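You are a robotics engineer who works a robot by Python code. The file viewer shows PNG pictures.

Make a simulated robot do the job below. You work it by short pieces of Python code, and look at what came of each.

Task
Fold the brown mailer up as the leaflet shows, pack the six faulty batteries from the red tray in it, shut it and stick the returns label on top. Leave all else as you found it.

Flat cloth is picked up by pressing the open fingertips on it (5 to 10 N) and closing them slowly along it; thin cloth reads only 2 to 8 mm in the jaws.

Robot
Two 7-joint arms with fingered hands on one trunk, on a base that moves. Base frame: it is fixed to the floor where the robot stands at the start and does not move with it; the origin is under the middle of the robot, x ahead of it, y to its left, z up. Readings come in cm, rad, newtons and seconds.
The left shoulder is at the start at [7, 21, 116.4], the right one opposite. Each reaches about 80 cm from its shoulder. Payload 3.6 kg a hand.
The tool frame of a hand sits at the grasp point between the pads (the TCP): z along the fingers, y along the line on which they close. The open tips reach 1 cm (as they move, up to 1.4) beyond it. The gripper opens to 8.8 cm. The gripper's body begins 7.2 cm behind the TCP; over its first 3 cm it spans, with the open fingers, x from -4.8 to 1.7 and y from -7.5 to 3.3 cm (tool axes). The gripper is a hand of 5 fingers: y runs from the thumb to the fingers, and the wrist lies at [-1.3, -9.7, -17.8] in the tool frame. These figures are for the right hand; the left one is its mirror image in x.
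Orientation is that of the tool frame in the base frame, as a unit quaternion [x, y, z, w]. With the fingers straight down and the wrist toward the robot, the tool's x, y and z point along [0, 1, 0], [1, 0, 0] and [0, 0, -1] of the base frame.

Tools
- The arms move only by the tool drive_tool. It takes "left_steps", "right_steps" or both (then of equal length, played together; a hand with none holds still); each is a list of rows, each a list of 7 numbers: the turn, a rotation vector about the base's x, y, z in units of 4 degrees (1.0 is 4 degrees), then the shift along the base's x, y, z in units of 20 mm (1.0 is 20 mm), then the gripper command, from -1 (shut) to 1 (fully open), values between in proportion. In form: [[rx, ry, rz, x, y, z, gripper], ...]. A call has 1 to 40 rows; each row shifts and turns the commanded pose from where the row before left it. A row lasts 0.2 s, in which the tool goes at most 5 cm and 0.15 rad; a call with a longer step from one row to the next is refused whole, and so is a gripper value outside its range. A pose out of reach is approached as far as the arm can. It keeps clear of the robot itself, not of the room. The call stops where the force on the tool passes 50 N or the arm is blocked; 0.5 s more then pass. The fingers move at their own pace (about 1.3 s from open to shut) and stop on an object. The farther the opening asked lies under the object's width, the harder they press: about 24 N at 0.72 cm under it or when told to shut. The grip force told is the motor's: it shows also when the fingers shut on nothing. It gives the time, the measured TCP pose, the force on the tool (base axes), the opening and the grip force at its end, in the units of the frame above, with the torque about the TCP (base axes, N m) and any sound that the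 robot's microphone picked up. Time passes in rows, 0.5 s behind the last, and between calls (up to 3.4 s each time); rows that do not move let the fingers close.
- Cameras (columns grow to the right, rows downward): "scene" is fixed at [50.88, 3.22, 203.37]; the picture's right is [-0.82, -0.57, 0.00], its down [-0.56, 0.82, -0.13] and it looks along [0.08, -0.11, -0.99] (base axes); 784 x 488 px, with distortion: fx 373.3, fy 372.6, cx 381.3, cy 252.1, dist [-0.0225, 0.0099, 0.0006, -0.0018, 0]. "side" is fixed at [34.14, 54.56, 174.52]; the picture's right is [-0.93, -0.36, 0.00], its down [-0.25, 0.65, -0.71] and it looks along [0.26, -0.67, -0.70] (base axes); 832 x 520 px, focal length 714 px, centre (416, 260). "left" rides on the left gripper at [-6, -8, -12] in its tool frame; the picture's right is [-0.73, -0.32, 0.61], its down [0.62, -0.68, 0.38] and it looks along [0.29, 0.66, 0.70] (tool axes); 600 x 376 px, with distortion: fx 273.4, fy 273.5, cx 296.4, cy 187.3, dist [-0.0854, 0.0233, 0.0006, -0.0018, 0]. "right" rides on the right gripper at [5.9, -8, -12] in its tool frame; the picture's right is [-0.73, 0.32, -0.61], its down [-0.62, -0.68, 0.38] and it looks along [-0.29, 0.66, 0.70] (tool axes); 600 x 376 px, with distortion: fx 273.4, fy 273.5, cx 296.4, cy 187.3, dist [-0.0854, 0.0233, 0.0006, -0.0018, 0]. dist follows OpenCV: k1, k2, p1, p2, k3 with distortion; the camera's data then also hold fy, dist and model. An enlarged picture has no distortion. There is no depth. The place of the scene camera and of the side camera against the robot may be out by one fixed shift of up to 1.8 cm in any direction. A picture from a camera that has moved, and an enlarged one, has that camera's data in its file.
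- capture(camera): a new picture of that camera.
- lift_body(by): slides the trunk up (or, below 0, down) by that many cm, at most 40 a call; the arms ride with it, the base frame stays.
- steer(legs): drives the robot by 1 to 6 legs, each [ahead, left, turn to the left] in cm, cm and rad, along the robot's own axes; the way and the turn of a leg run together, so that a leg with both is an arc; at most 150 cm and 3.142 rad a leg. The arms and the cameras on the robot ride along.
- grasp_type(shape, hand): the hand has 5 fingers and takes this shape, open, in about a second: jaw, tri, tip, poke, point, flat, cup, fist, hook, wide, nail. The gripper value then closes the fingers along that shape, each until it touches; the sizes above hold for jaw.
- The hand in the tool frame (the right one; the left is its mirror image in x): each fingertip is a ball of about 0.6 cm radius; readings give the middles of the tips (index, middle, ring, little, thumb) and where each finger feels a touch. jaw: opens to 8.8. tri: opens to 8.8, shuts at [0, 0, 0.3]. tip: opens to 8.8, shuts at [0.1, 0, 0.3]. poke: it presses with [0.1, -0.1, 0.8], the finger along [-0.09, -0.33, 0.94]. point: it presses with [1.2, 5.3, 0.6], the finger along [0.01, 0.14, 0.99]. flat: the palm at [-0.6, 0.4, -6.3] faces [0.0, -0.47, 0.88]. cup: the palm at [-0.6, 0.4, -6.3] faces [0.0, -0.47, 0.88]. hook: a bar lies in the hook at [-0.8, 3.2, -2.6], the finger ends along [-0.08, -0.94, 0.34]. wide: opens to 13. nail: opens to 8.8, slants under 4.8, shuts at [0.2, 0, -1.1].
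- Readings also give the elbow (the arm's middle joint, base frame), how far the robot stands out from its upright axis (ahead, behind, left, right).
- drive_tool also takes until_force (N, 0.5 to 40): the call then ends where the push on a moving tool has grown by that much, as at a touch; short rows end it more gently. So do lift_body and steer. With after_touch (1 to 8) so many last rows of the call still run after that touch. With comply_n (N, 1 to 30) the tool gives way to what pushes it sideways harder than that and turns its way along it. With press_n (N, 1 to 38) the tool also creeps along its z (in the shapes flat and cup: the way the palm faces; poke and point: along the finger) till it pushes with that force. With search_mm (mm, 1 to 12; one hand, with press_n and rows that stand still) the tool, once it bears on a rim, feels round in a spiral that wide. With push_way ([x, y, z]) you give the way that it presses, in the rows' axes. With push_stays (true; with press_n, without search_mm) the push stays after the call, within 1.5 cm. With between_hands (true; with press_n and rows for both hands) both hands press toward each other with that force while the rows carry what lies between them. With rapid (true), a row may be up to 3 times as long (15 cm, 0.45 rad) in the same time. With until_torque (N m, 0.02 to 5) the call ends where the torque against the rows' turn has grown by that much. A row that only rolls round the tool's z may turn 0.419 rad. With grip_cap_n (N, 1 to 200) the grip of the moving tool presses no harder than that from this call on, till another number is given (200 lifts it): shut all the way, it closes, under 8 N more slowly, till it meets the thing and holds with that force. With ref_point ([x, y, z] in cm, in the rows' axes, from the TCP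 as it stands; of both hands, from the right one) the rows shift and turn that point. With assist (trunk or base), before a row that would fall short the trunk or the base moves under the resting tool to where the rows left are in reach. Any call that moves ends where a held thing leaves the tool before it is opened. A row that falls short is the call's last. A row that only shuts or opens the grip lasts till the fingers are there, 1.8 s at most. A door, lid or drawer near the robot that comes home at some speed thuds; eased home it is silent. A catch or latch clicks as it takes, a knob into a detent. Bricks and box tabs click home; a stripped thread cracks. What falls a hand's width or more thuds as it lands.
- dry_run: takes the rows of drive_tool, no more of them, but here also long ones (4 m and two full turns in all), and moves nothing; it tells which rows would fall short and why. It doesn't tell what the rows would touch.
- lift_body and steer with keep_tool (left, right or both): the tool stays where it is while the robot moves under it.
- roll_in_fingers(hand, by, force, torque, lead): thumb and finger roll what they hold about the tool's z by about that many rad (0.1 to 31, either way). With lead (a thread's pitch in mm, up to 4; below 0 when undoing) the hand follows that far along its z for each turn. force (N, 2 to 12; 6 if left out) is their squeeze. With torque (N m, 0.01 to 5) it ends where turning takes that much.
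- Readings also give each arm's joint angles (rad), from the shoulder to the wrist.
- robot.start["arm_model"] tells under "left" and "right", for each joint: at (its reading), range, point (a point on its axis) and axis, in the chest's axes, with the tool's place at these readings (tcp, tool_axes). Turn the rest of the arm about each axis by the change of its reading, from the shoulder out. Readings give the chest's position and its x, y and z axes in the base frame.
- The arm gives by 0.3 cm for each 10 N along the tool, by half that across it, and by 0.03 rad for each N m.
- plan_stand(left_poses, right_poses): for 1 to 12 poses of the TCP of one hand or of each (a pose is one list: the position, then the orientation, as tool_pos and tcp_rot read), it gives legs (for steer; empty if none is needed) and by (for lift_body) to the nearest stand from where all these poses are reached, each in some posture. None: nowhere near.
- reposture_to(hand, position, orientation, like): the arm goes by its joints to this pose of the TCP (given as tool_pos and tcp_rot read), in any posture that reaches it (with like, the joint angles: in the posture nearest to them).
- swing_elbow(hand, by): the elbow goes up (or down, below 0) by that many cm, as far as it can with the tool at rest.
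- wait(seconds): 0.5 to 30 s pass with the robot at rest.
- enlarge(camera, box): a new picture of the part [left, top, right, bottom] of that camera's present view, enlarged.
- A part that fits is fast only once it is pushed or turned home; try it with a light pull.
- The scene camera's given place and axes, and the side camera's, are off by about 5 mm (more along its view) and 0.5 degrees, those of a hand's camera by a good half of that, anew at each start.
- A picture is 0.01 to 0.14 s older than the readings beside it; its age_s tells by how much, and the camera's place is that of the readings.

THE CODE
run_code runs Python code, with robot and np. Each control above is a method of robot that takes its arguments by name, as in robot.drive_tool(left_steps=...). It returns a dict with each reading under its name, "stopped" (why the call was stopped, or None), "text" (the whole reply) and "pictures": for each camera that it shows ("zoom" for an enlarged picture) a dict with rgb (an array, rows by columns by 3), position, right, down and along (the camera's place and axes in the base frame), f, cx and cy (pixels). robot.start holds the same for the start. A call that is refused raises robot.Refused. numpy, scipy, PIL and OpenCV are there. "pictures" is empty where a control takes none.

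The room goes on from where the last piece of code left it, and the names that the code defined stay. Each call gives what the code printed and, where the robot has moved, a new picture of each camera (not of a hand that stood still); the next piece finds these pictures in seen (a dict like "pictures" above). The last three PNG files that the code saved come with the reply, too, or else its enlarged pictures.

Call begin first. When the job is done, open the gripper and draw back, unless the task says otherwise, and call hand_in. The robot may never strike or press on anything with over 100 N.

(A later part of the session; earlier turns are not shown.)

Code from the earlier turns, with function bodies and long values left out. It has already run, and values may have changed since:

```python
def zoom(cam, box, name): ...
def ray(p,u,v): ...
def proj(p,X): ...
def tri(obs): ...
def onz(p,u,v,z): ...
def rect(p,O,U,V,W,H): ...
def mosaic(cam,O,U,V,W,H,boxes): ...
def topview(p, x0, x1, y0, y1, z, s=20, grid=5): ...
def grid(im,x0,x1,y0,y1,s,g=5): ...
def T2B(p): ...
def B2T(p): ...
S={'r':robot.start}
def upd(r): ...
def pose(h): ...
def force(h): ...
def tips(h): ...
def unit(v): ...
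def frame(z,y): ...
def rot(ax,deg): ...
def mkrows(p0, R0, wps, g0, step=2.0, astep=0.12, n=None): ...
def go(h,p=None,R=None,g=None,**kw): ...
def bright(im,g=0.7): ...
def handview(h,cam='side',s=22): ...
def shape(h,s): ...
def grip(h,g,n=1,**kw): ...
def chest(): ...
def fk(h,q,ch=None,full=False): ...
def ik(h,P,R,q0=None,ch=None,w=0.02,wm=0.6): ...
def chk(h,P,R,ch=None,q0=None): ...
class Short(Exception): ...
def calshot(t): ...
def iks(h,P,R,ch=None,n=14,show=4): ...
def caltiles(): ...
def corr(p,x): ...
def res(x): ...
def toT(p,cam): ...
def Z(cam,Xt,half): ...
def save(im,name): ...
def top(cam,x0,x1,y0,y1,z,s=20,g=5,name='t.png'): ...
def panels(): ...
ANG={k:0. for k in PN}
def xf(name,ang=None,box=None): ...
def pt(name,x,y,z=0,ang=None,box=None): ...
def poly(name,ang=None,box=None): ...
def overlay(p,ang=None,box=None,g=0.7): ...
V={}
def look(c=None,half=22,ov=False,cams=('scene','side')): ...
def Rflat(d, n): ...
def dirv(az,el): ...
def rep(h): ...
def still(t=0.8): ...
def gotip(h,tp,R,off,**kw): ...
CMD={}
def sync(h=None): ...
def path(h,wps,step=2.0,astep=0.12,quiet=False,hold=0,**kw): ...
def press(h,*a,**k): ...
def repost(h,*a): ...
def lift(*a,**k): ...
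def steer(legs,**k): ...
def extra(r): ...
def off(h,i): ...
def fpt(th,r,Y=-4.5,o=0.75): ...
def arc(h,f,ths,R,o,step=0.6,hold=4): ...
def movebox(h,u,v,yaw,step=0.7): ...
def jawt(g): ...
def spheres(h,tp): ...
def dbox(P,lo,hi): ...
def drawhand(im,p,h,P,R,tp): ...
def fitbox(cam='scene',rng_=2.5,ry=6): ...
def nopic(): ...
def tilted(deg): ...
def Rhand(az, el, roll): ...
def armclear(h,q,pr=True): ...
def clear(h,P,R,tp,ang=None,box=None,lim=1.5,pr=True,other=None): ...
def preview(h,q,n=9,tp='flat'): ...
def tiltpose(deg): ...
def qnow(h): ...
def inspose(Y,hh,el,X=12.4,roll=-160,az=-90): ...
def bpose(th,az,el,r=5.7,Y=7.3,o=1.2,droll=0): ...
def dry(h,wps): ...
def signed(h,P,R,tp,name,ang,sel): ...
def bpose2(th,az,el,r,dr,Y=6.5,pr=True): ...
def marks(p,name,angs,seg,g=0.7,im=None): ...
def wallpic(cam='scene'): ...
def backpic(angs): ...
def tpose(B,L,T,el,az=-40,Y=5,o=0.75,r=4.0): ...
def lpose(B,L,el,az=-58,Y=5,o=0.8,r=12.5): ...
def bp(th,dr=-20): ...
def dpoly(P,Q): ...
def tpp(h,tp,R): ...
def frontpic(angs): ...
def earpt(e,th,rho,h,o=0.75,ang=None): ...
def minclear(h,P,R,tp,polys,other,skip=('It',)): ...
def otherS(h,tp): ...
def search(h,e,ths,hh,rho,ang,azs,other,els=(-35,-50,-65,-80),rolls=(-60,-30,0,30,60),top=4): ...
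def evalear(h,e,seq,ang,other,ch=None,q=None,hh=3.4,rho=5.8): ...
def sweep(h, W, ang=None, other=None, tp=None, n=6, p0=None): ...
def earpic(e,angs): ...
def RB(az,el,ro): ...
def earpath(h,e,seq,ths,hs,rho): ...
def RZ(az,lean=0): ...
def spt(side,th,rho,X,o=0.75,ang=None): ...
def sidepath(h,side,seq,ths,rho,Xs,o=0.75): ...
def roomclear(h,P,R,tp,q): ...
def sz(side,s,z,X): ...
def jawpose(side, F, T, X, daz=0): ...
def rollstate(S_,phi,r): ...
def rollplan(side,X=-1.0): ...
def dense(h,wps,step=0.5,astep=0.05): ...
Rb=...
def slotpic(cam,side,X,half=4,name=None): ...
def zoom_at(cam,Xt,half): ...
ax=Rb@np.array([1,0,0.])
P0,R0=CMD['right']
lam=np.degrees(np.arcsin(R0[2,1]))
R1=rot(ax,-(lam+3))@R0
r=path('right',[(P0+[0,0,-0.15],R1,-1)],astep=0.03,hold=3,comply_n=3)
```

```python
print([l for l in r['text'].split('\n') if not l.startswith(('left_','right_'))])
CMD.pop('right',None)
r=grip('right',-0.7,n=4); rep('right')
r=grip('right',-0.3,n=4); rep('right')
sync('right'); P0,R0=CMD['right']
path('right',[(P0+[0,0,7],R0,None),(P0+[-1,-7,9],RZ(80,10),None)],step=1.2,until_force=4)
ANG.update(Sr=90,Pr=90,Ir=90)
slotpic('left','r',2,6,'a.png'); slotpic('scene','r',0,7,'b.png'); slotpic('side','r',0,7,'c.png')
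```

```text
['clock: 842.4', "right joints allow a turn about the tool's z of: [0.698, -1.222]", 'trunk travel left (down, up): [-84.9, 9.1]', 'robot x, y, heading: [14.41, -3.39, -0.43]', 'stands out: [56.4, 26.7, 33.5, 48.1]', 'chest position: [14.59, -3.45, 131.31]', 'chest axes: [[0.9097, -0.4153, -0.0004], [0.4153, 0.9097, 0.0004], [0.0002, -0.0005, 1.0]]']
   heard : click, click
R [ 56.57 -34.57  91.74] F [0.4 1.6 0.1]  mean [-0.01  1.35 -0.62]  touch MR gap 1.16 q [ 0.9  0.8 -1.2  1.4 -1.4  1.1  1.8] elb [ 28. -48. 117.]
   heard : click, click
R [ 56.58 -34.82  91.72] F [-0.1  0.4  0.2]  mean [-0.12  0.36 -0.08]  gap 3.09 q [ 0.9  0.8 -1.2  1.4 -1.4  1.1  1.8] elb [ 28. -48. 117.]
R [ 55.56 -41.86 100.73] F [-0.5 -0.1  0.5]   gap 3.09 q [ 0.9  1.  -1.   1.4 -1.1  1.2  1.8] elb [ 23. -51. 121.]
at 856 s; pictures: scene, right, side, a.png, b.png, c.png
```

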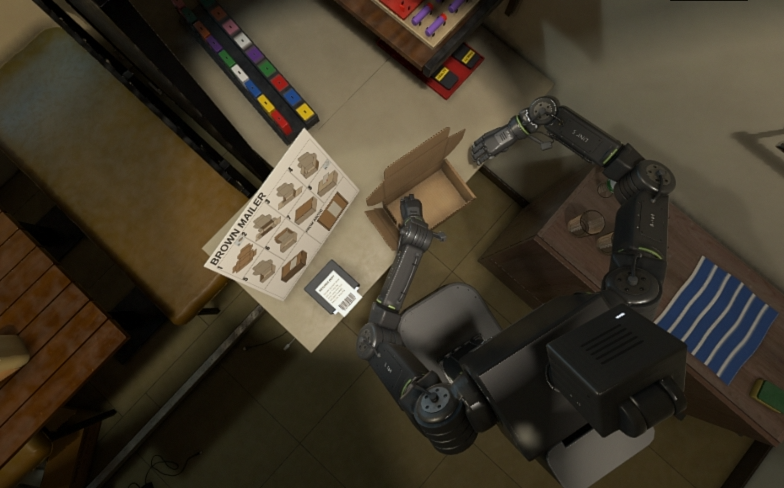

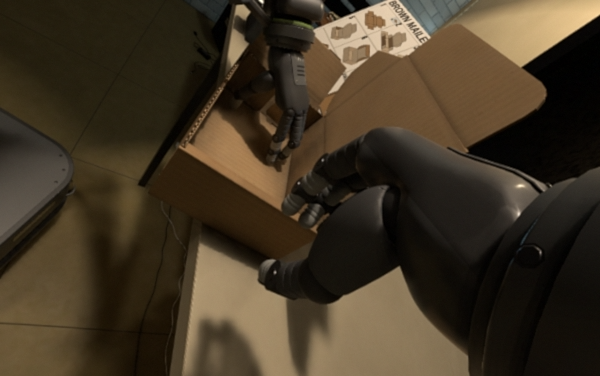

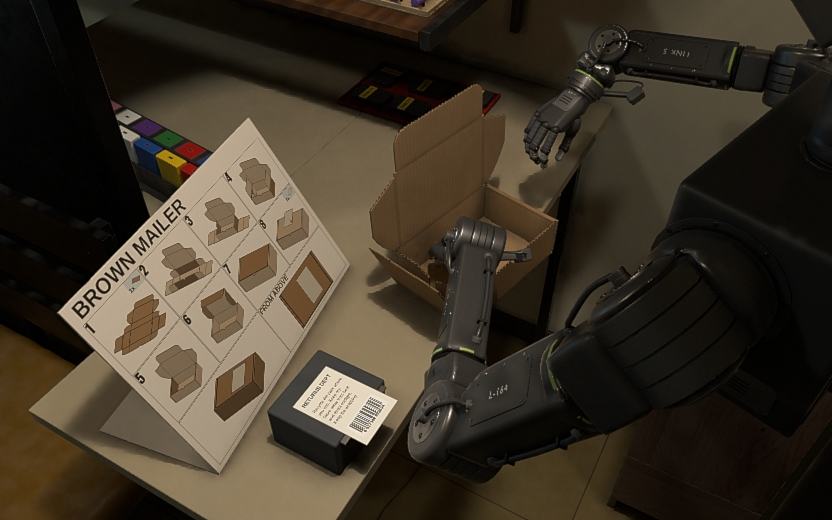

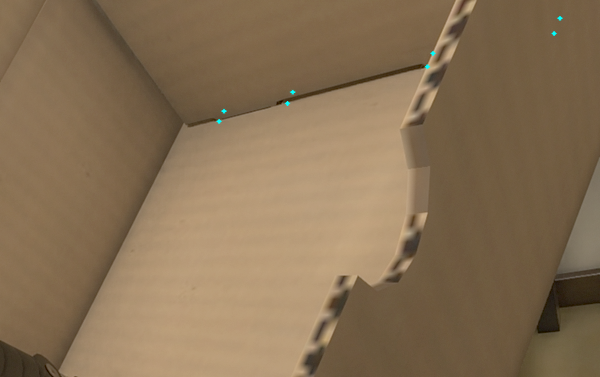

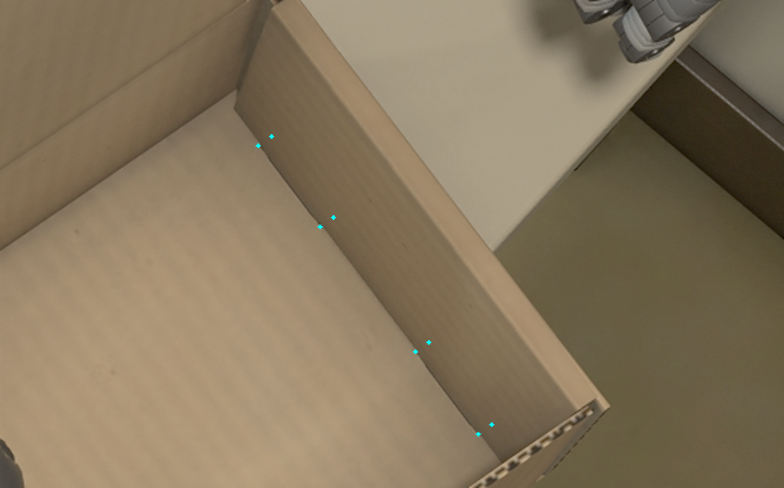

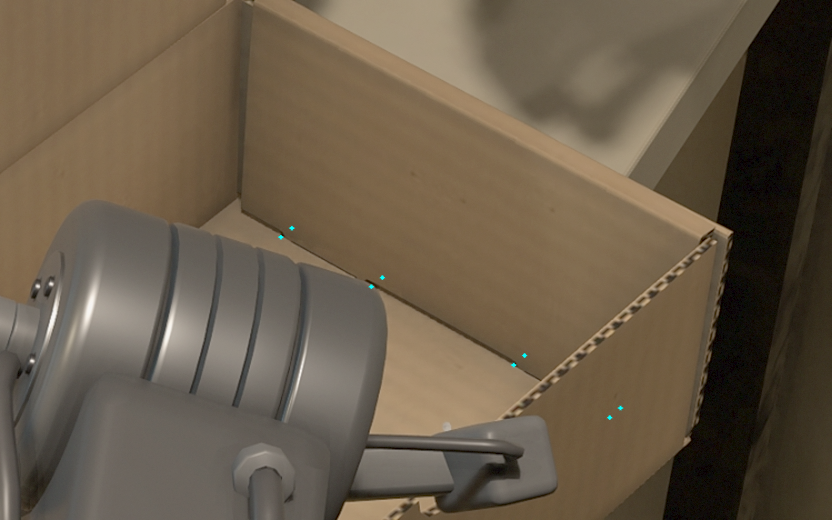

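```python
ANG.update(B=89,L=-3,Sl=64,Ber=90,Fer=90)
sync('left'); P0,R0=CMD['left']
F,_,_=rollstate(44,0,5.4); T=F-6.8*np.array([np.cos(np.radians(28)),np.sin(np.radians(28))])
w0=jawpose('l',F,T,-1.5,16)
WL=[(P0+[0,0,3],R0,None),(pt('base',-1,5,17),RZ(-45,5),None),(pt('base',-2,18,18.5),RZ(-65,18),0.27),(pt('base',-2.5,27,16),w0[1],0.27),w0]
Pr,Rr=pose('right'); sweep('left',WL,tp='jaw',other=(Pr,Rr,'jaw'))
q=qnow('left')
for w in WL: q=chk('left',w[0],w[1],q0=q); armclear('left',q)
RhR=RZ(50); PhR=pt('base',1.0,-4.0,1.0)
LP=rollplan('l')
for w,a,inf in LP:
    print(inf[:2],end=' '); q=chk('left',w[0],w[1],q0=q); clear('left',w[0],w[1],jawt(w[2]),a,other=(PhR,RhR,'jaw'),lim=-0.2); armclear('left',q)
dry('left',WL+[w for w,a,i in LP])
WR=[(pt('base',0,-8,12),RhR,1.0),(PhR+[0,0,9],RhR,1.0),(PhR+[0,0,0.8],RhR,1.0)]
sweep('right',WR,tp='jaw',other=(w0[0],w0[1],'jaw')); dry('right',WR); nopic()
```

```text
seg 0 table:0.9/Tt base:0.7/Tt
 seg 1 
 seg 2 
 seg 3 
 seg 4 disp:1.1/T
left err 0.00 minmarg 0.30 j6 q [ 0.7   0.36 -1.18  1.7   0.37 -1.12  0.68] elb [ 49.  19. 109.] wr [ 55. -10. 110.]
    arm {}
left err 0.00 minmarg 0.30 j6 q [ 1.13  0.51 -1.38  1.95  0.72 -1.12  0.76] elb [ 56.  21. 120.] wr [ 55.  -8. 122.]
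    arm {}
left err 0.00 minmarg 0.43 j4 q [ 1.02  1.05 -1.29  2.08  1.34 -0.57 -0.12] elb [ 50.  36. 123.] wr [ 60.   9. 120.]
    arm {}
left err 0.00 minmarg 0.54 j5 q [ 0.58  1.21 -0.92  1.87  2.32 -0.64 -1.33] elb [ 44.  41. 121.] wr [ 64.  21. 115.]
    arm {}
left err 0.00 minmarg 0.56 j5 q [ 0.47  1.03 -0.95  1.69  2.31 -0.61 -1.51] elb [ 44.  38. 116.] wr [ 64.  19. 106.]
    arm {}
(55, 0) left err 0.00 minmarg 0.61 j5 q [ 0.56  1.01 -0.99  1.71  2.25 -0.63 -1.42] elb [ 45.  37. 117.] wr [ 64.  17. 108.]
    disp:3.9/T Il:-0.6/I
    arm {}
(72, 0) left err 0.00 minmarg 0.75 j5 q [ 0.69  0.97 -1.08  1.75  2.11 -0.62 -1.24] elb [ 47.  35. 117.] wr [ 65.  13. 111.]
    Il:-0.3/I
    arm {}
(90, 0) left err 0.00 minmarg 0.77 j4 q [ 0.79  0.88 -1.16  1.75  2.01 -0.63 -1.11] elb [ 49.  33. 117.] wr [ 65.   9. 112.]
    
    arm {}
(90, 20) left err 0.00 minmarg 0.75 j6 q [ 0.81  0.81 -1.17  1.69  2.   -0.67 -1.13] elb [ 50.  31. 116.] wr [ 65.   6. 111.]
    
    arm {}
(90, 40) left err 0.00 minmarg 0.72 j6 q [ 0.82  0.75 -1.18  1.64  2.   -0.69 -1.16] elb [ 51.  29. 115.] wr [ 66.   5. 110.]
    
    arm {}
(90, 60) left err 0.00 minmarg 0.67 j6 q [ 0.81  0.67 -1.18  1.55  2.02 -0.74 -1.23] elb [ 51.  27. 114.] wr [ 66.   3. 109.]
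    
    arm {}
(90, 78) left err 0.00 minmarg 0.68 j6 q [ 0.79  0.64 -1.19  1.51  2.02 -0.73 -1.27] elb [ 51.  26. 114.] wr [ 66.   2. 108.]
    
    arm {}
(90, 95) left err 0.00 minmarg 0.69 j6 q [ 0.81  0.62 -1.23  1.48  1.97 -0.72 -1.23] elb [ 51.  26. 114.] wr [ 66.   1. 107.]
    
    arm {}
(90, 110) left err 0.00 minmarg 0.70 j6 q [ 0.88  0.61 -1.31  1.49  1.86 -0.71 -1.1 ] elb [ 52.  25. 115.] wr [ 66.   0. 108.]
    
    arm {}
(90, 125) left err 0.00 minmarg 0.69 j6 q [ 0.93  0.59 -1.37  1.49  1.76 -0.72 -0.98] elb [ 53.  24. 115.] wr [ 66.  -1. 108.]
    
    arm {}
(90, 140) left err 0.00 minmarg 0.68 j6 q [ 0.96  0.58 -1.42  1.49  1.68 -0.74 -0.89] elb [ 53.  24. 116.] wr [ 65.  -2. 108.]
    
    arm {}
(90, 155) left err 0.00 minmarg 0.66 j6 q [ 0.98  0.57 -1.45  1.48  1.63 -0.75 -0.84] elb [ 54.  23. 116.] wr [ 65.  -2. 108.]
    
    arm {}
(90, 168) left err 0.00 minmarg 0.65 j6 q [ 1.    0.56 -1.47  1.48  1.6  -0.77 -0.81] elb [ 54.  23. 117.] wr [ 65.  -2. 108.]
    
    arm {}
(90, 180) left err 0.00 minmarg 0.62 j6 q [ 1.02  0.56 -1.5   1.49  1.55 -0.8  -0.75] elb [ 54.  23. 117.] wr [ 65.  -3. 109.]
    
    arm {}
every row is in reach
left fingertips at the last pose, as now bent (base frame): [[57.2, -24.4, 89.4], [58.5, -24.9, 89.4], [59.8, -25.4, 89.6], [61.1, -25.7, 91.2], [61.0, -15.4, 89.8]]
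 seg 0 
 seg 1 L:0.3/Lt
 seg 2 base:0.8/Mt B:0.0/Lt L:0.0/Lt
every row is in reach
right fingertips at the last pose, as now bent (base frame): [[57.7, -33.8, 89.6], [58.5, -35.0, 89.6], [59.0, -36.2, 89.9], [60.0, -37.2, 90.9], [54.2, -36.3, 89.6]]
at 859 s; pictures: scene, side, n.png
```

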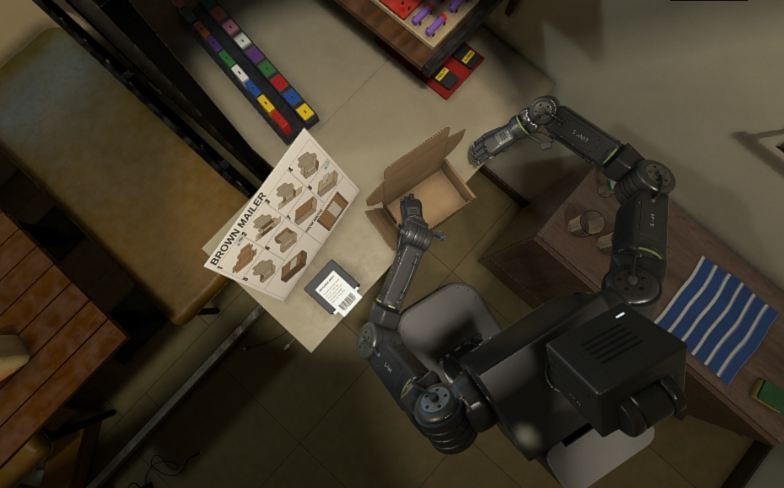

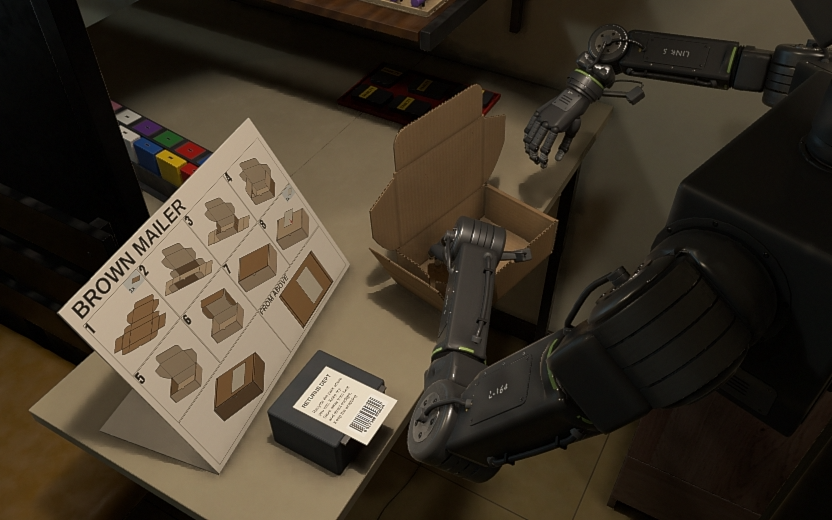

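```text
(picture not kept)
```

```python
F,_,_=rollstate(53,0,5.4); T=F-6.8*np.array([np.cos(np.radians(26)),np.sin(np.radians(26))])
w0=jawpose('l',F,T,-1.5,16)
WL=[(P0+[0,0,3],R0,None),(pt('base',-1,5,17),RZ(-45,5),None),(pt('base',-2,18,19),RZ(-65,18),0.27),(pt('base',-2.5,26,16.5),w0[1],0.27),w0]
sweep('left',WL[3:],tp=jawt(0.27),p0=WL[2])
RhR=RZ(55); PhR=pt('base',0.3,-4.5,1.0)
WR=[(pt('base',-0.5,-8,12),RhR,0.7),(PhR+[0,0,9],RhR,0.7),(PhR+[0,0,0.8],RhR,0.7)]
sweep('right',WR,tp=jawt(0.7),other=(w0[0],w0[1],'jaw'))
path('left',WL[:1],step=1.0); path('left',WL[1:4],step=1.6)
path('right',WR[:2],step=1.6); path('right',WR[2:],step=1.0,until_force=4)
go('right',PhR+[0,0,-0.4],step=0.3,until_force=3)
press('right',20,rows=8)
path('left',WL[4:],step=1.0,until_force=3)
look(half=21,ov=True)
```

```text
seg 0 
 seg 1 
 seg 0 
 seg 1 
 seg 2 base:0.8/Mt
L [ 60.89 -18.27  91.07] F [ 0.2  0.3 -0.9]   gap 8.72 q [ 0.5  0.3 -0.9  1.7  0.3 -1.2  0.5] elb [ 45.  17. 106.]
L [ 63.58   2.55 103.55] F [ 0.4 -0.  -0.4]   gap 5.77 q [ 0.5  1.2 -0.8  1.9  2.1 -0.7 -1.1] elb [ 44.  40. 120.]
R [ 59.44 -27.82  98.04] F [-0.1  0.5  0.5]   gap 7.5 q [ 0.9  0.8 -1.2  1.8 -1.9  0.9  2.9] elb [ 27. -49. 119.]
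R [ 59.3  -27.92  89.93] F [0.1 0.5 0.2]   gap 7.5 q [ 0.8  0.8 -1.3  1.6 -1.9  0.7  2.8] elb [ 27. -47. 116.]
STOPPED: stopped in row 4 (right hand): the force on the tool changed by as much as was asked; the commanded pose now l
R [ 59.51 -27.9   89.19] F [-0.6 -0.2  1.5]   touch M gap 7.52 q [ 0.8  0.8 -1.3  1.6 -1.9  0.7  2.8] elb [ 27. -47. 115.]
R [ 59.46 -27.88  89.16] F [-3.4 -1.2 22.6]  mean [-1.96 -0.44 17.3 ]  touch MT gap 7.59 q [ 0.8  0.8 -1.3  1.6 -1.9  0.7  2.8] elb [ 27. -47. 115.]
L [ 6.304e+01 -5.000e-02  9.577e+01] F [-0.2  0.6  0.2]   gap 5.77 q [ 0.4  1.  -0.9  1.7  2.  -0.6 -1.3] elb [ 44.  37. 115.]
at 883 s; pictures: scene, right, left, side, scene_z.png, side_z.png
```

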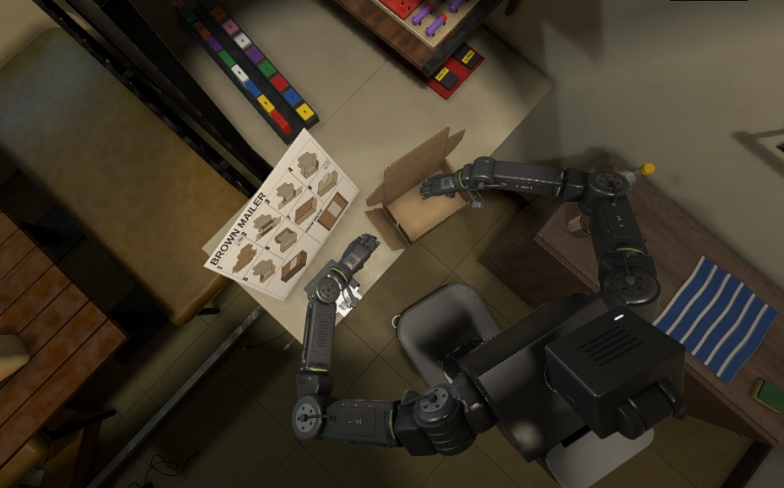

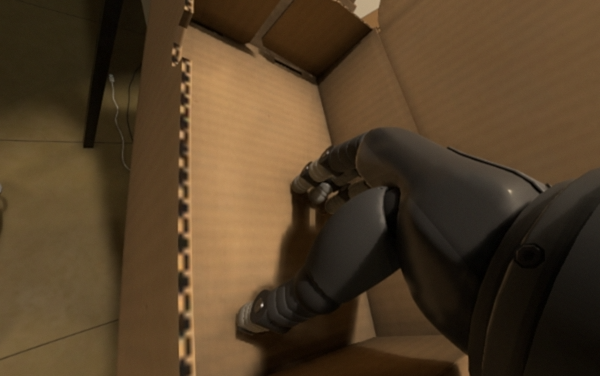

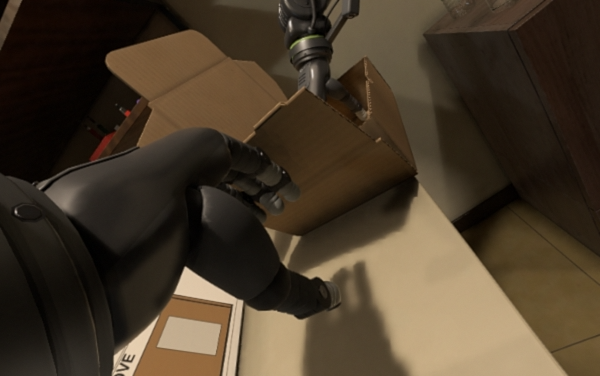

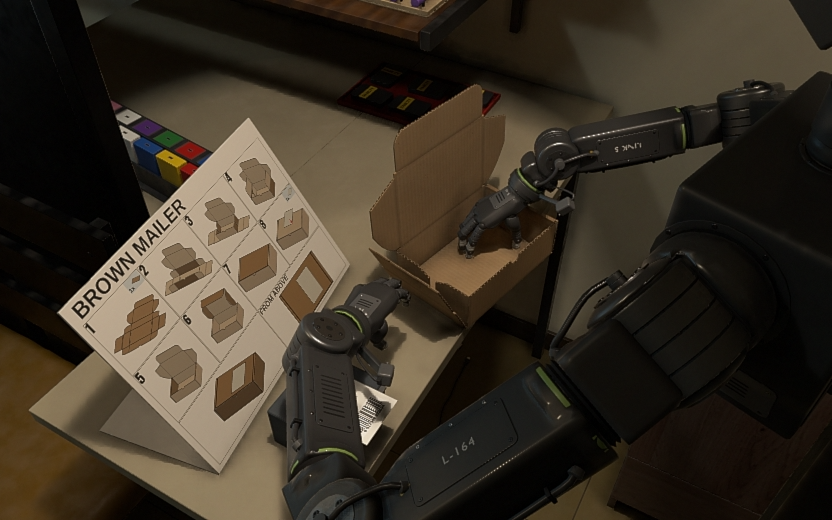

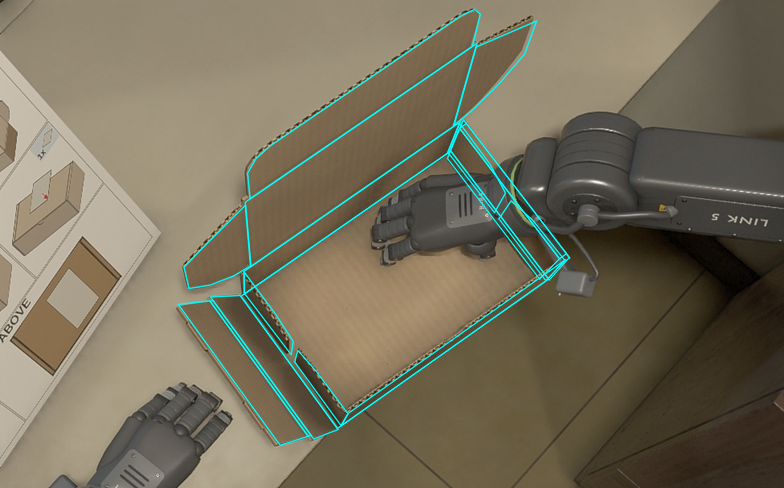

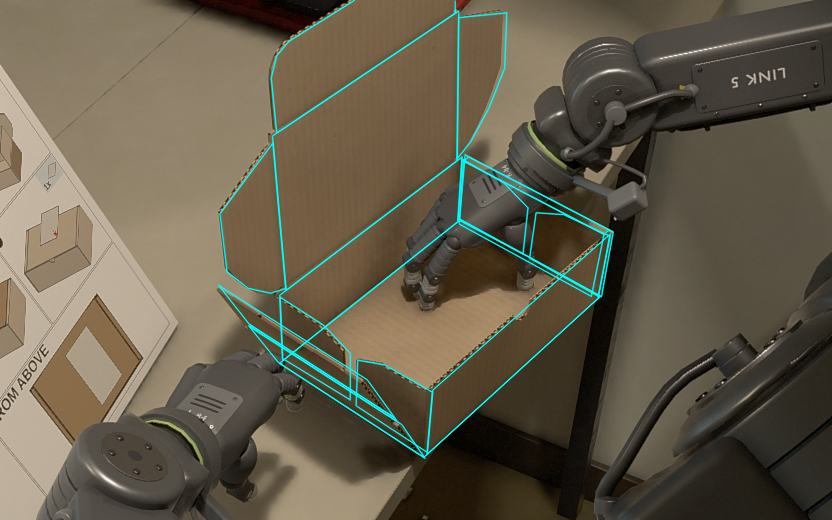

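```python
def rollplan2(side,X=-1.0):
    out=[]
    for S_,phi,r,lam,d,zt,daz in [(72,0,5.3,26,6.8,None,11),(90,0,5.2,25,6.8,None,8),(90,20,5.1,25,6.8,None,5),(90,40,5.1,25,6.9,None,3),(90,60,5.0,25,7.0,None,0),(90,78,5.0,25,7.1,None,0),
        (90,95,5.0,None,None,4.7,0),(90,110,5.0,None,None,4.2,0),(90,125,5.0,None,None,3.7,0),(90,140,5.0,None,None,3.1,0),(90,155,5.0,None,None,2.6,0)]:
        F,P_,I_=rollstate(S_,phi,r)
        T=F-d*np.array([np.cos(np.radians(lam)),np.sin(np.radians(lam))]) if zt is None else np.array([-0.8,zt])
        a=dict(ANG); a.update({'S'+side:S_,'P'+side:P_,'I'+side:I_})
        out.append((jawpose(side,F,T,X,daz),a,(S_,phi,F.round(1),T.round(1))))
    return out
LP=rollplan2('l')
for w,a,inf in LP[:7]:
    r=path('left',[w],step=0.65,until_force=6,grip_cap_n=12)
    if r['stopped']: break
    ANG.update(a)
print(inf, S['r']['left_fingertips'])
look(pt('base',0,9,7),half=11,ov=True); save(bright(V['scene']['rgb']),'raw.png')
```

```text
L [62.79 -4.03 98.11] F [-0.4 -0.7 -0.6]   gap 5.77 q [ 0.6  0.9 -0.9  1.7  2.  -0.7 -1.2] elb [ 46.  35. 115.]
L [62.1  -8.12 99.05] F [-0.6  0.  -0.5]   touch M gap 5.8 q [ 0.7  0.8 -1.   1.7  1.9 -0.7 -1.1] elb [ 48.  32. 114.]
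L [61.91 -9.86 98.81] F [0.7 1.9 0.2]   touch IM gap 5.6 q [ 0.7  0.8 -1.   1.7  1.9 -0.8 -1.1] elb [ 49.  30. 114.]
L [ 61.46 -11.68  98.1 ] F [0.5 2.4 1.2]   touch I gap 5.89 q [ 0.7  0.7 -1.   1.6  1.8 -0.8 -1.1] elb [ 50.  28. 113.]
L [ 61.39 -13.09  96.62] F [0.6 1.4 1.4]   touch M gap 5.89 q [ 0.7  0.6 -1.   1.5  1.9 -0.8 -1.2] elb [ 50.  26. 112.]
L [ 61.39 -13.87  94.86] F [-0.6  1.   1.9]   touch M gap 6.15 q [ 0.7  0.6 -1.   1.5  1.9 -0.8 -1.2] elb [ 49.  25. 111.]
L [ 61.3  -13.98  93.48] F [0.4 2.2 2.5]   touch IMRT gap 5.41 q [ 0.7  0.6 -1.1  1.5  1.8 -0.8 -1.2] elb [ 50.  25. 112.]
(90, 95, array([5.8, 7.4]), array([-0.8,  4.7])) [[-0.48, 3.27, 0.27], [0.93, 3.41, 0.32], [2.3, 2.92, 0.09], [3.42, 2.8, -0.81], [0.02, -3.26, 0.29]]
at 894 s; pictures: scene, left, side, scene_z.png, side_z.png, raw.png
```

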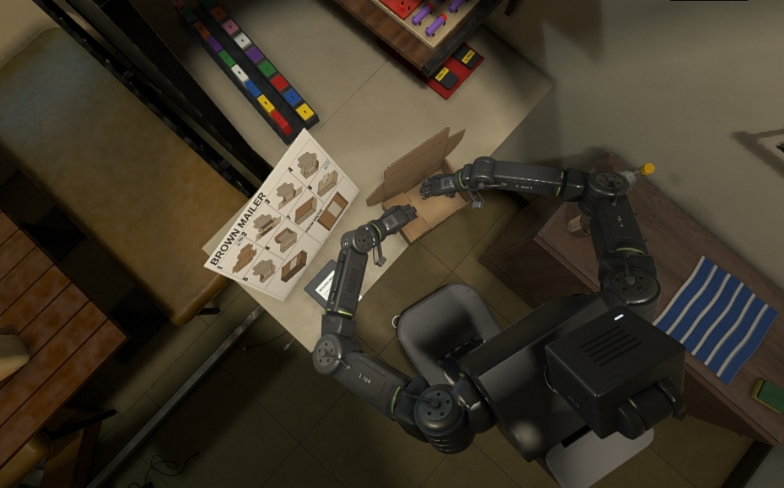

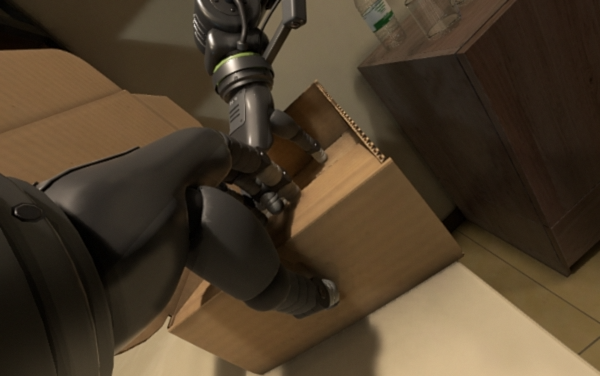

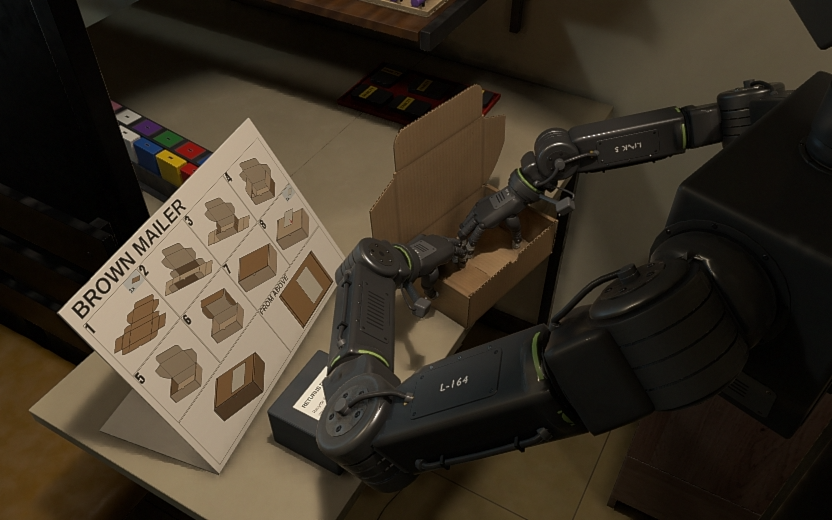

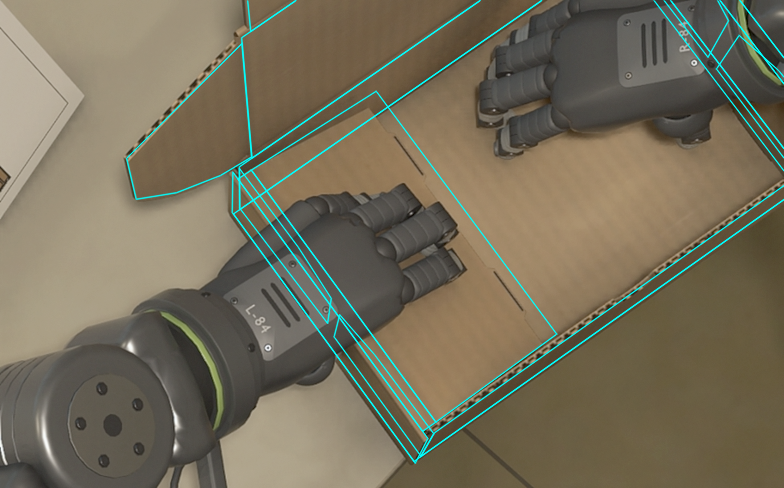

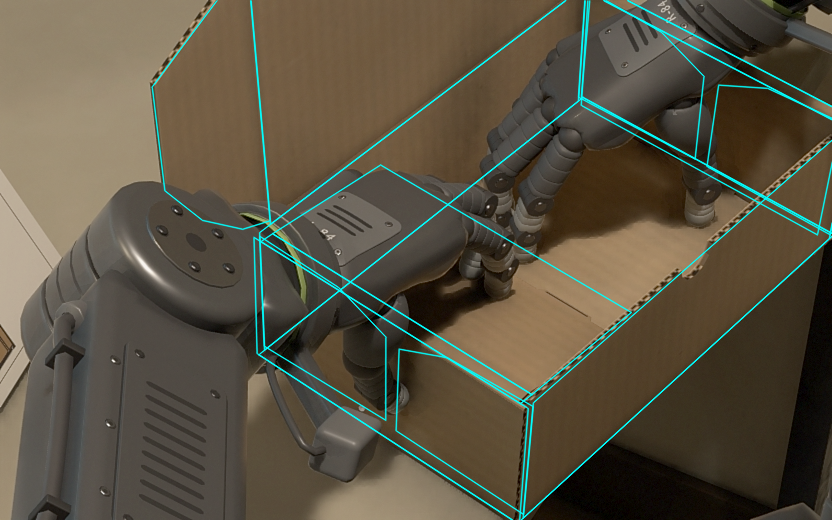

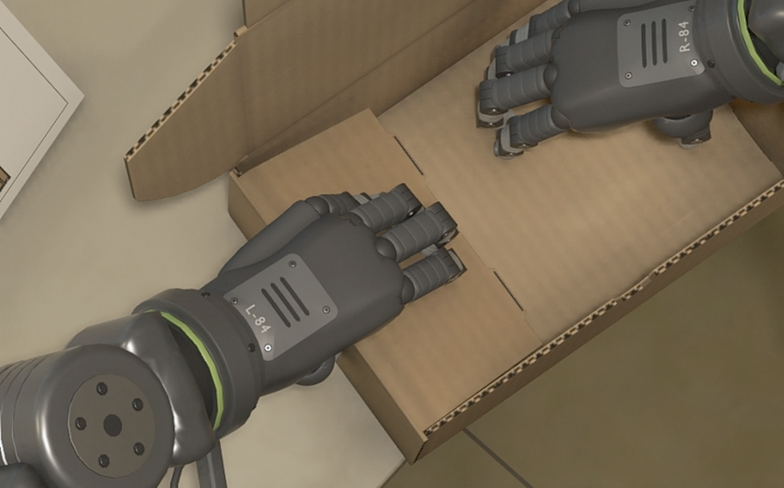

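```python
print(CMD['left'][0],pose('left')[0])
CMD.pop('left'); sync('left')
for w,a,inf in LP[8:]:
    r=path('left',dense('left',[w],0.35),step=5,until_force=8,grip_cap_n=12)
    print(w[0].round(2),S['r']['left_fingertips'],S['r']['left_grip_force'])
    if r['stopped']: break
    ANG.update(a)
slotpic('right','l',2,6,'a.png'); look(pt('base',0,9,5),half=10,ov=True,cams=('scene',))
```

```text
[ 61.26800395 -14.06540281  94.31615001] [ 61.3037078  -13.98303294  93.48      ]
L [ 61.16 -13.73  92.46] F [0.5 1.5 2.9]   touch IMT gap 4.64 q [ 0.8  0.6 -1.2  1.5  1.6 -0.8 -1. ] elb [ 51.  24. 113.]
[ 61.32 -13.85  92.56] [[-0.5, 2.9, 0.21], [0.93, 2.89, 0.26], [2.3, 2.92, 0.09], [3.64, 2.59, -0.98], [0.06, -2.91, 0.34]] 2.2
L [ 61.26 -13.41  91.77] F [-0.4  0.9  3.5]   touch IMRT gap 3.9 q [ 0.8  0.6 -1.2  1.5  1.6 -0.8 -0.9] elb [ 52.  23. 113.]
[ 61.4  -13.5   91.73] [[-0.51, 2.49, 0.32], [0.92, 2.49, 0.26], [2.3, 2.42, -0.02], [3.58, 2.31, -1.02], [-0.02, -2.48, 0.21]] 2.6
L [ 61.49 -12.77  91.14] F [1.6 3.6 4.3]   touch IT gap 2.99 q [ 0.9  0.5 -1.3  1.5  1.5 -0.9 -0.8] elb [ 52.  23. 114.]
[ 61.5  -13.03  91.06] [[-0.5, 1.77, 0.24], [0.86, 1.92, 0.25], [2.28, 2.05, 0.02], [3.62, 1.88, -1.01], [-0.03, -1.81, 0.14]] 3.7
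at 899 s; pictures: scene, left, side, a.png, scene_z.png
```

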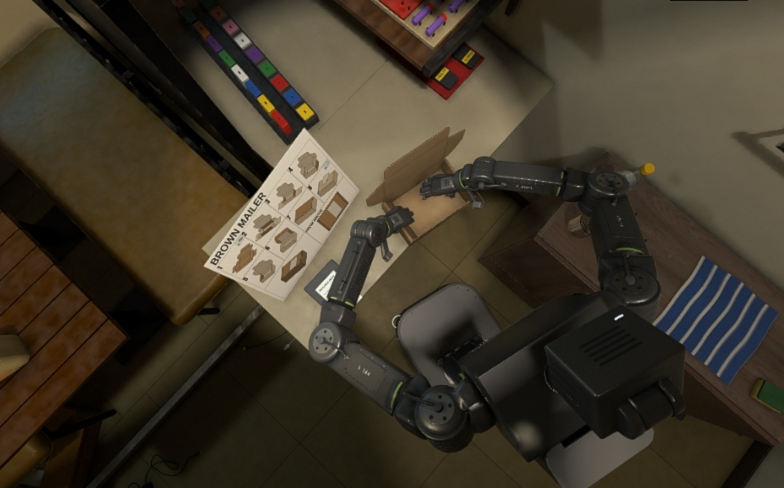

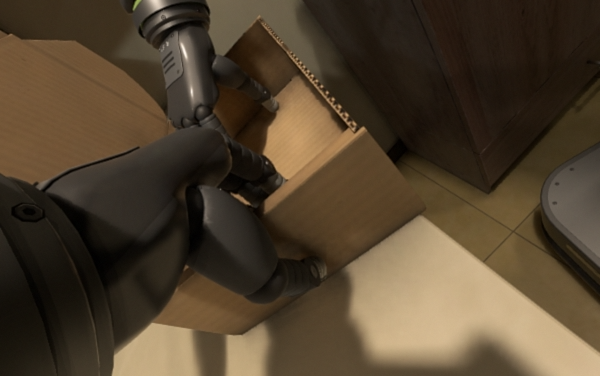

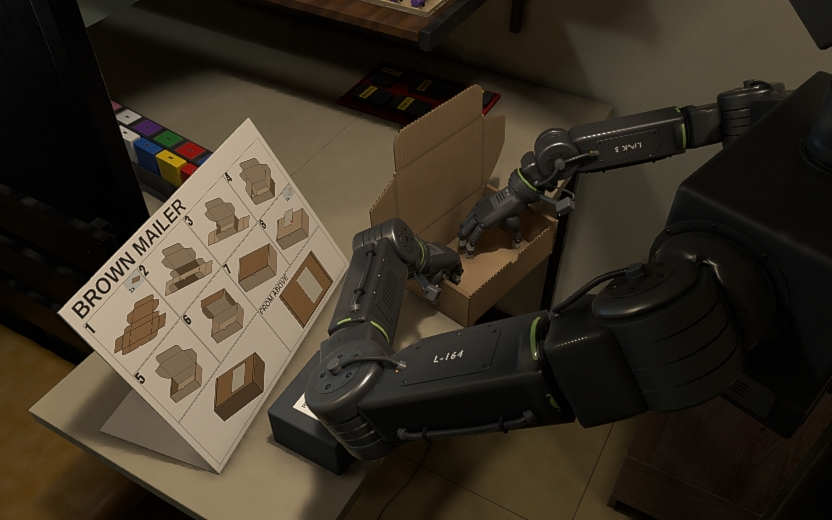

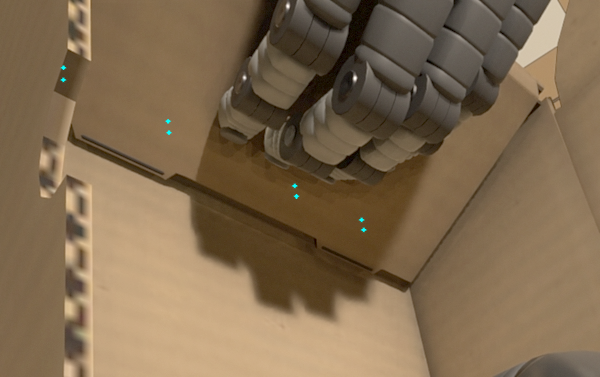

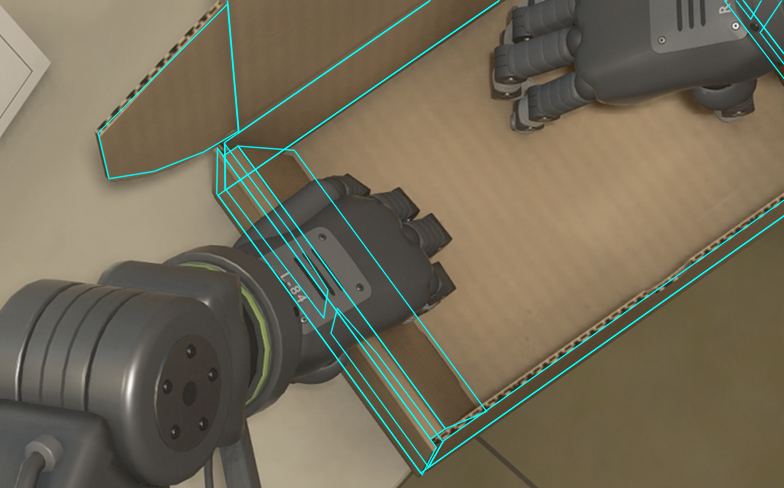

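```python
def st(h): print('   ',S['r'][h+'_fingertips'][1],S['r'][h+'_fingertips'][4],S['r'][h+'_grip_force'],S['r'][h+'_wrist_torque'])
CMD.pop('left',None)
r=grip('left',-0.6,n=4,grip_cap_n=14,comply_n=1.5); rep('left'); st('left')
r=grip('left',-1,n=8,grip_cap_n=20,comply_n=1.5); rep('left'); st('left')
Rb,tb=xf('base'); ax=Rb@np.array([-1,0,0.])
if S['r']['left_finger_gap']>1.1:
    sync('left'); P0,R0=CMD['left']; R1=rot(ax,7)@R0; print(R0[:,1].round(2),R1[:,1].round(2))
    r=path('left',[(P0+[0,0,0.15]+Rb@np.array([0,0.25,0]),R1,-1)],astep=0.02,hold=3,comply_n=3,grip_cap_n=24); st('left')
if S['r']['left_finger_gap']>1.0:
    CMD.pop('left',None); r=grip('left',-1,n=8,comply_n=1.5); rep('left'); st('left')
slotpic('right','l',2,6,'a.png'); slotpic('scene','l',0,7,'b.png')
```

```text
L [ 61.43 -12.81  90.83] F [0.3 3.1 0.9]  mean [1.15 4.44 0.04]  touch IMRT gap 2.42 q [ 0.9  0.5 -1.3  1.5  1.5 -0.9 -0.9] elb [ 52.  23. 114.]
    [0.96, 1.68, 0.14] [0.09, -1.69, 0.24] 13.8 [0.06, 0.0, -0.02]
L [ 61.38 -12.52  90.97] F [ 0.8  0.9 -0.1]  mean [0.62 2.75 0.09]  touch IMRT gap 1.94 q [ 0.9  0.6 -1.3  1.5  1.5 -0.9 -0.9] elb [ 52.  24. 114.]
    [0.89, 1.56, 0.13] [-0.02, -1.61, 0.11] 19.9 [-0.06, -0.03, -0.07]
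[-0.23 -0.97  0.1 ] [-0.22 -0.95  0.22]
L [ 61.62 -12.43  90.93] F [ 1.   4.1 -0.2]  mean [1.19 3.24 0.01]  touch IMRLT gap 1.69 q [ 0.8  0.6 -1.2  1.5  1.7 -0.8 -1. ] elb [ 51.  25. 113.]
    [0.86, 1.31, 0.19] [-0.1, -1.28, 0.06] 24.6 [0.08, -0.05, -0.05]
L [ 61.52 -12.13  91.03] F [0.8 2.  0.8]  mean [0.95 2.59 0.26]  touch IMRLT gap 1.58 q [ 0.8  0.6 -1.2  1.5  1.7 -0.8 -1. ] elb [ 51.  25. 113.]
    [0.86, 1.31, 0.19] [-0.02, -1.11, 0.12] 24.5 [0.03, -0.06, -0.09]
at 907 s; pictures: scene, left, side, a.png, b.png
```

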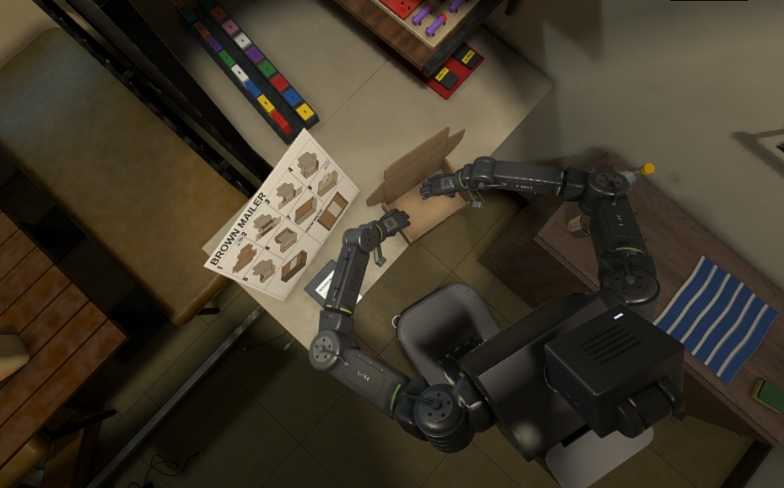

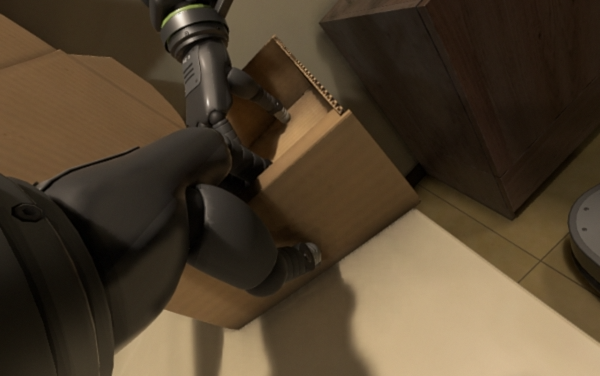

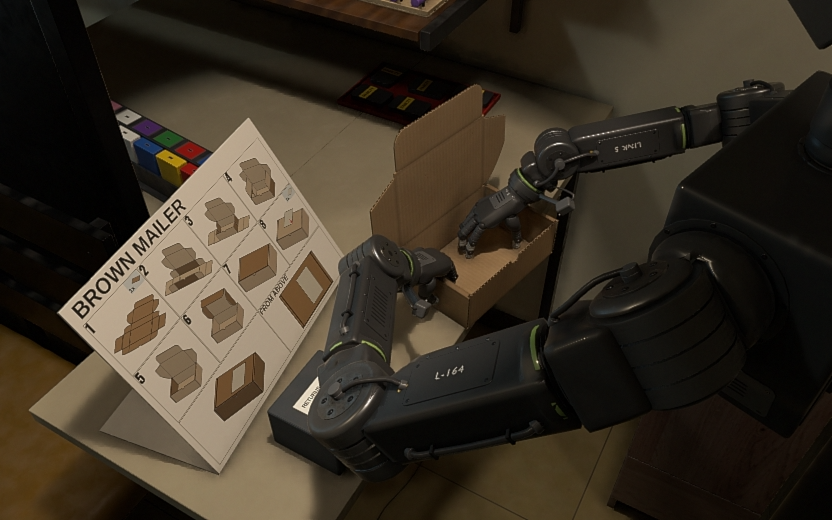

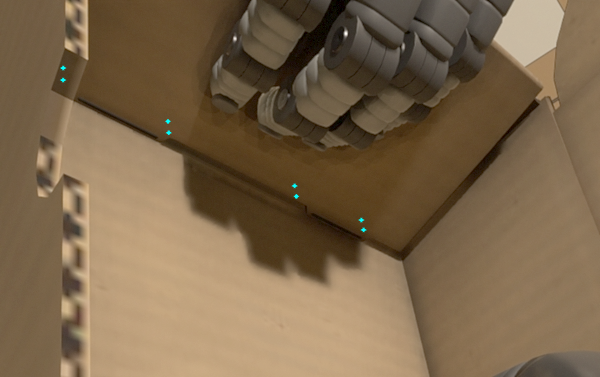

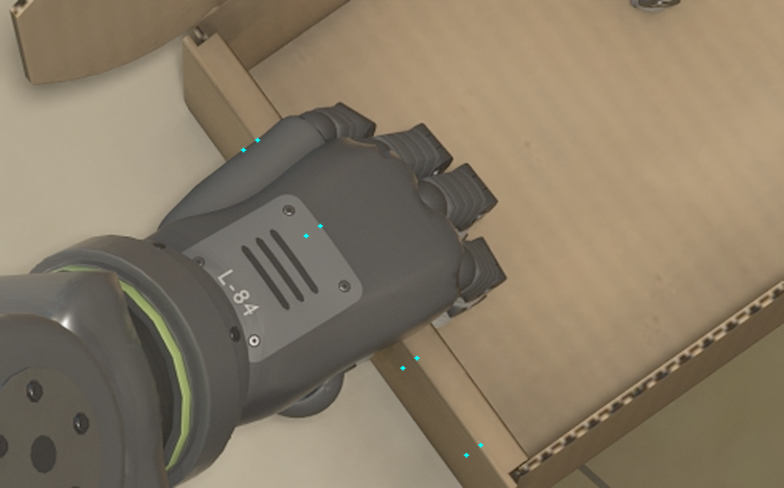

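```python
sync('left'); P0,R0=CMD['left']; R1=rot(ax,6)@R0
r=path('left',[(P0+[0,0,0.1]+Rb@np.array([0,0.15,0]),R1,-1)],astep=0.02,hold=4,comply_n=3,grip_cap_n=24); st('left')
CMD.pop('left',None); r=grip('left',-1,n=6,comply_n=1.5); rep('left'); st('left')
slotpic('right','l',2,6,'a.png'); slotpic('scene','l',0,7,'b.png')
```

```text
L [ 61.58 -12.02  90.94] F [ 0.9  2.3 -1.5]  mean [ 0.68  2.98 -2.04]  touch IMRLT gap 1.36 q [ 0.7  0.6 -1.1  1.4  1.8 -0.8 -1.2] elb [ 50.  25. 112.]
    [0.88, 1.06, 0.22] [-0.16, -0.91, 0.14] 23.9 [0.16, -0.04, -0.12]
L [ 61.65 -11.94  90.98] F [-0.6  1.5 -0.8]  mean [ 0.08  2.19 -1.24]  touch IMRLT gap 0.96 q [ 0.7  0.6 -1.1  1.4  1.8 -0.8 -1.2] elb [ 50.  25. 112.]
    [1.05, 0.9, 0.22] [-0.09, -0.82, 0.07] 23.7 [0.16, -0.03, -0.17]
at 911 s; pictures: scene, left, side, a.png, b.png
```

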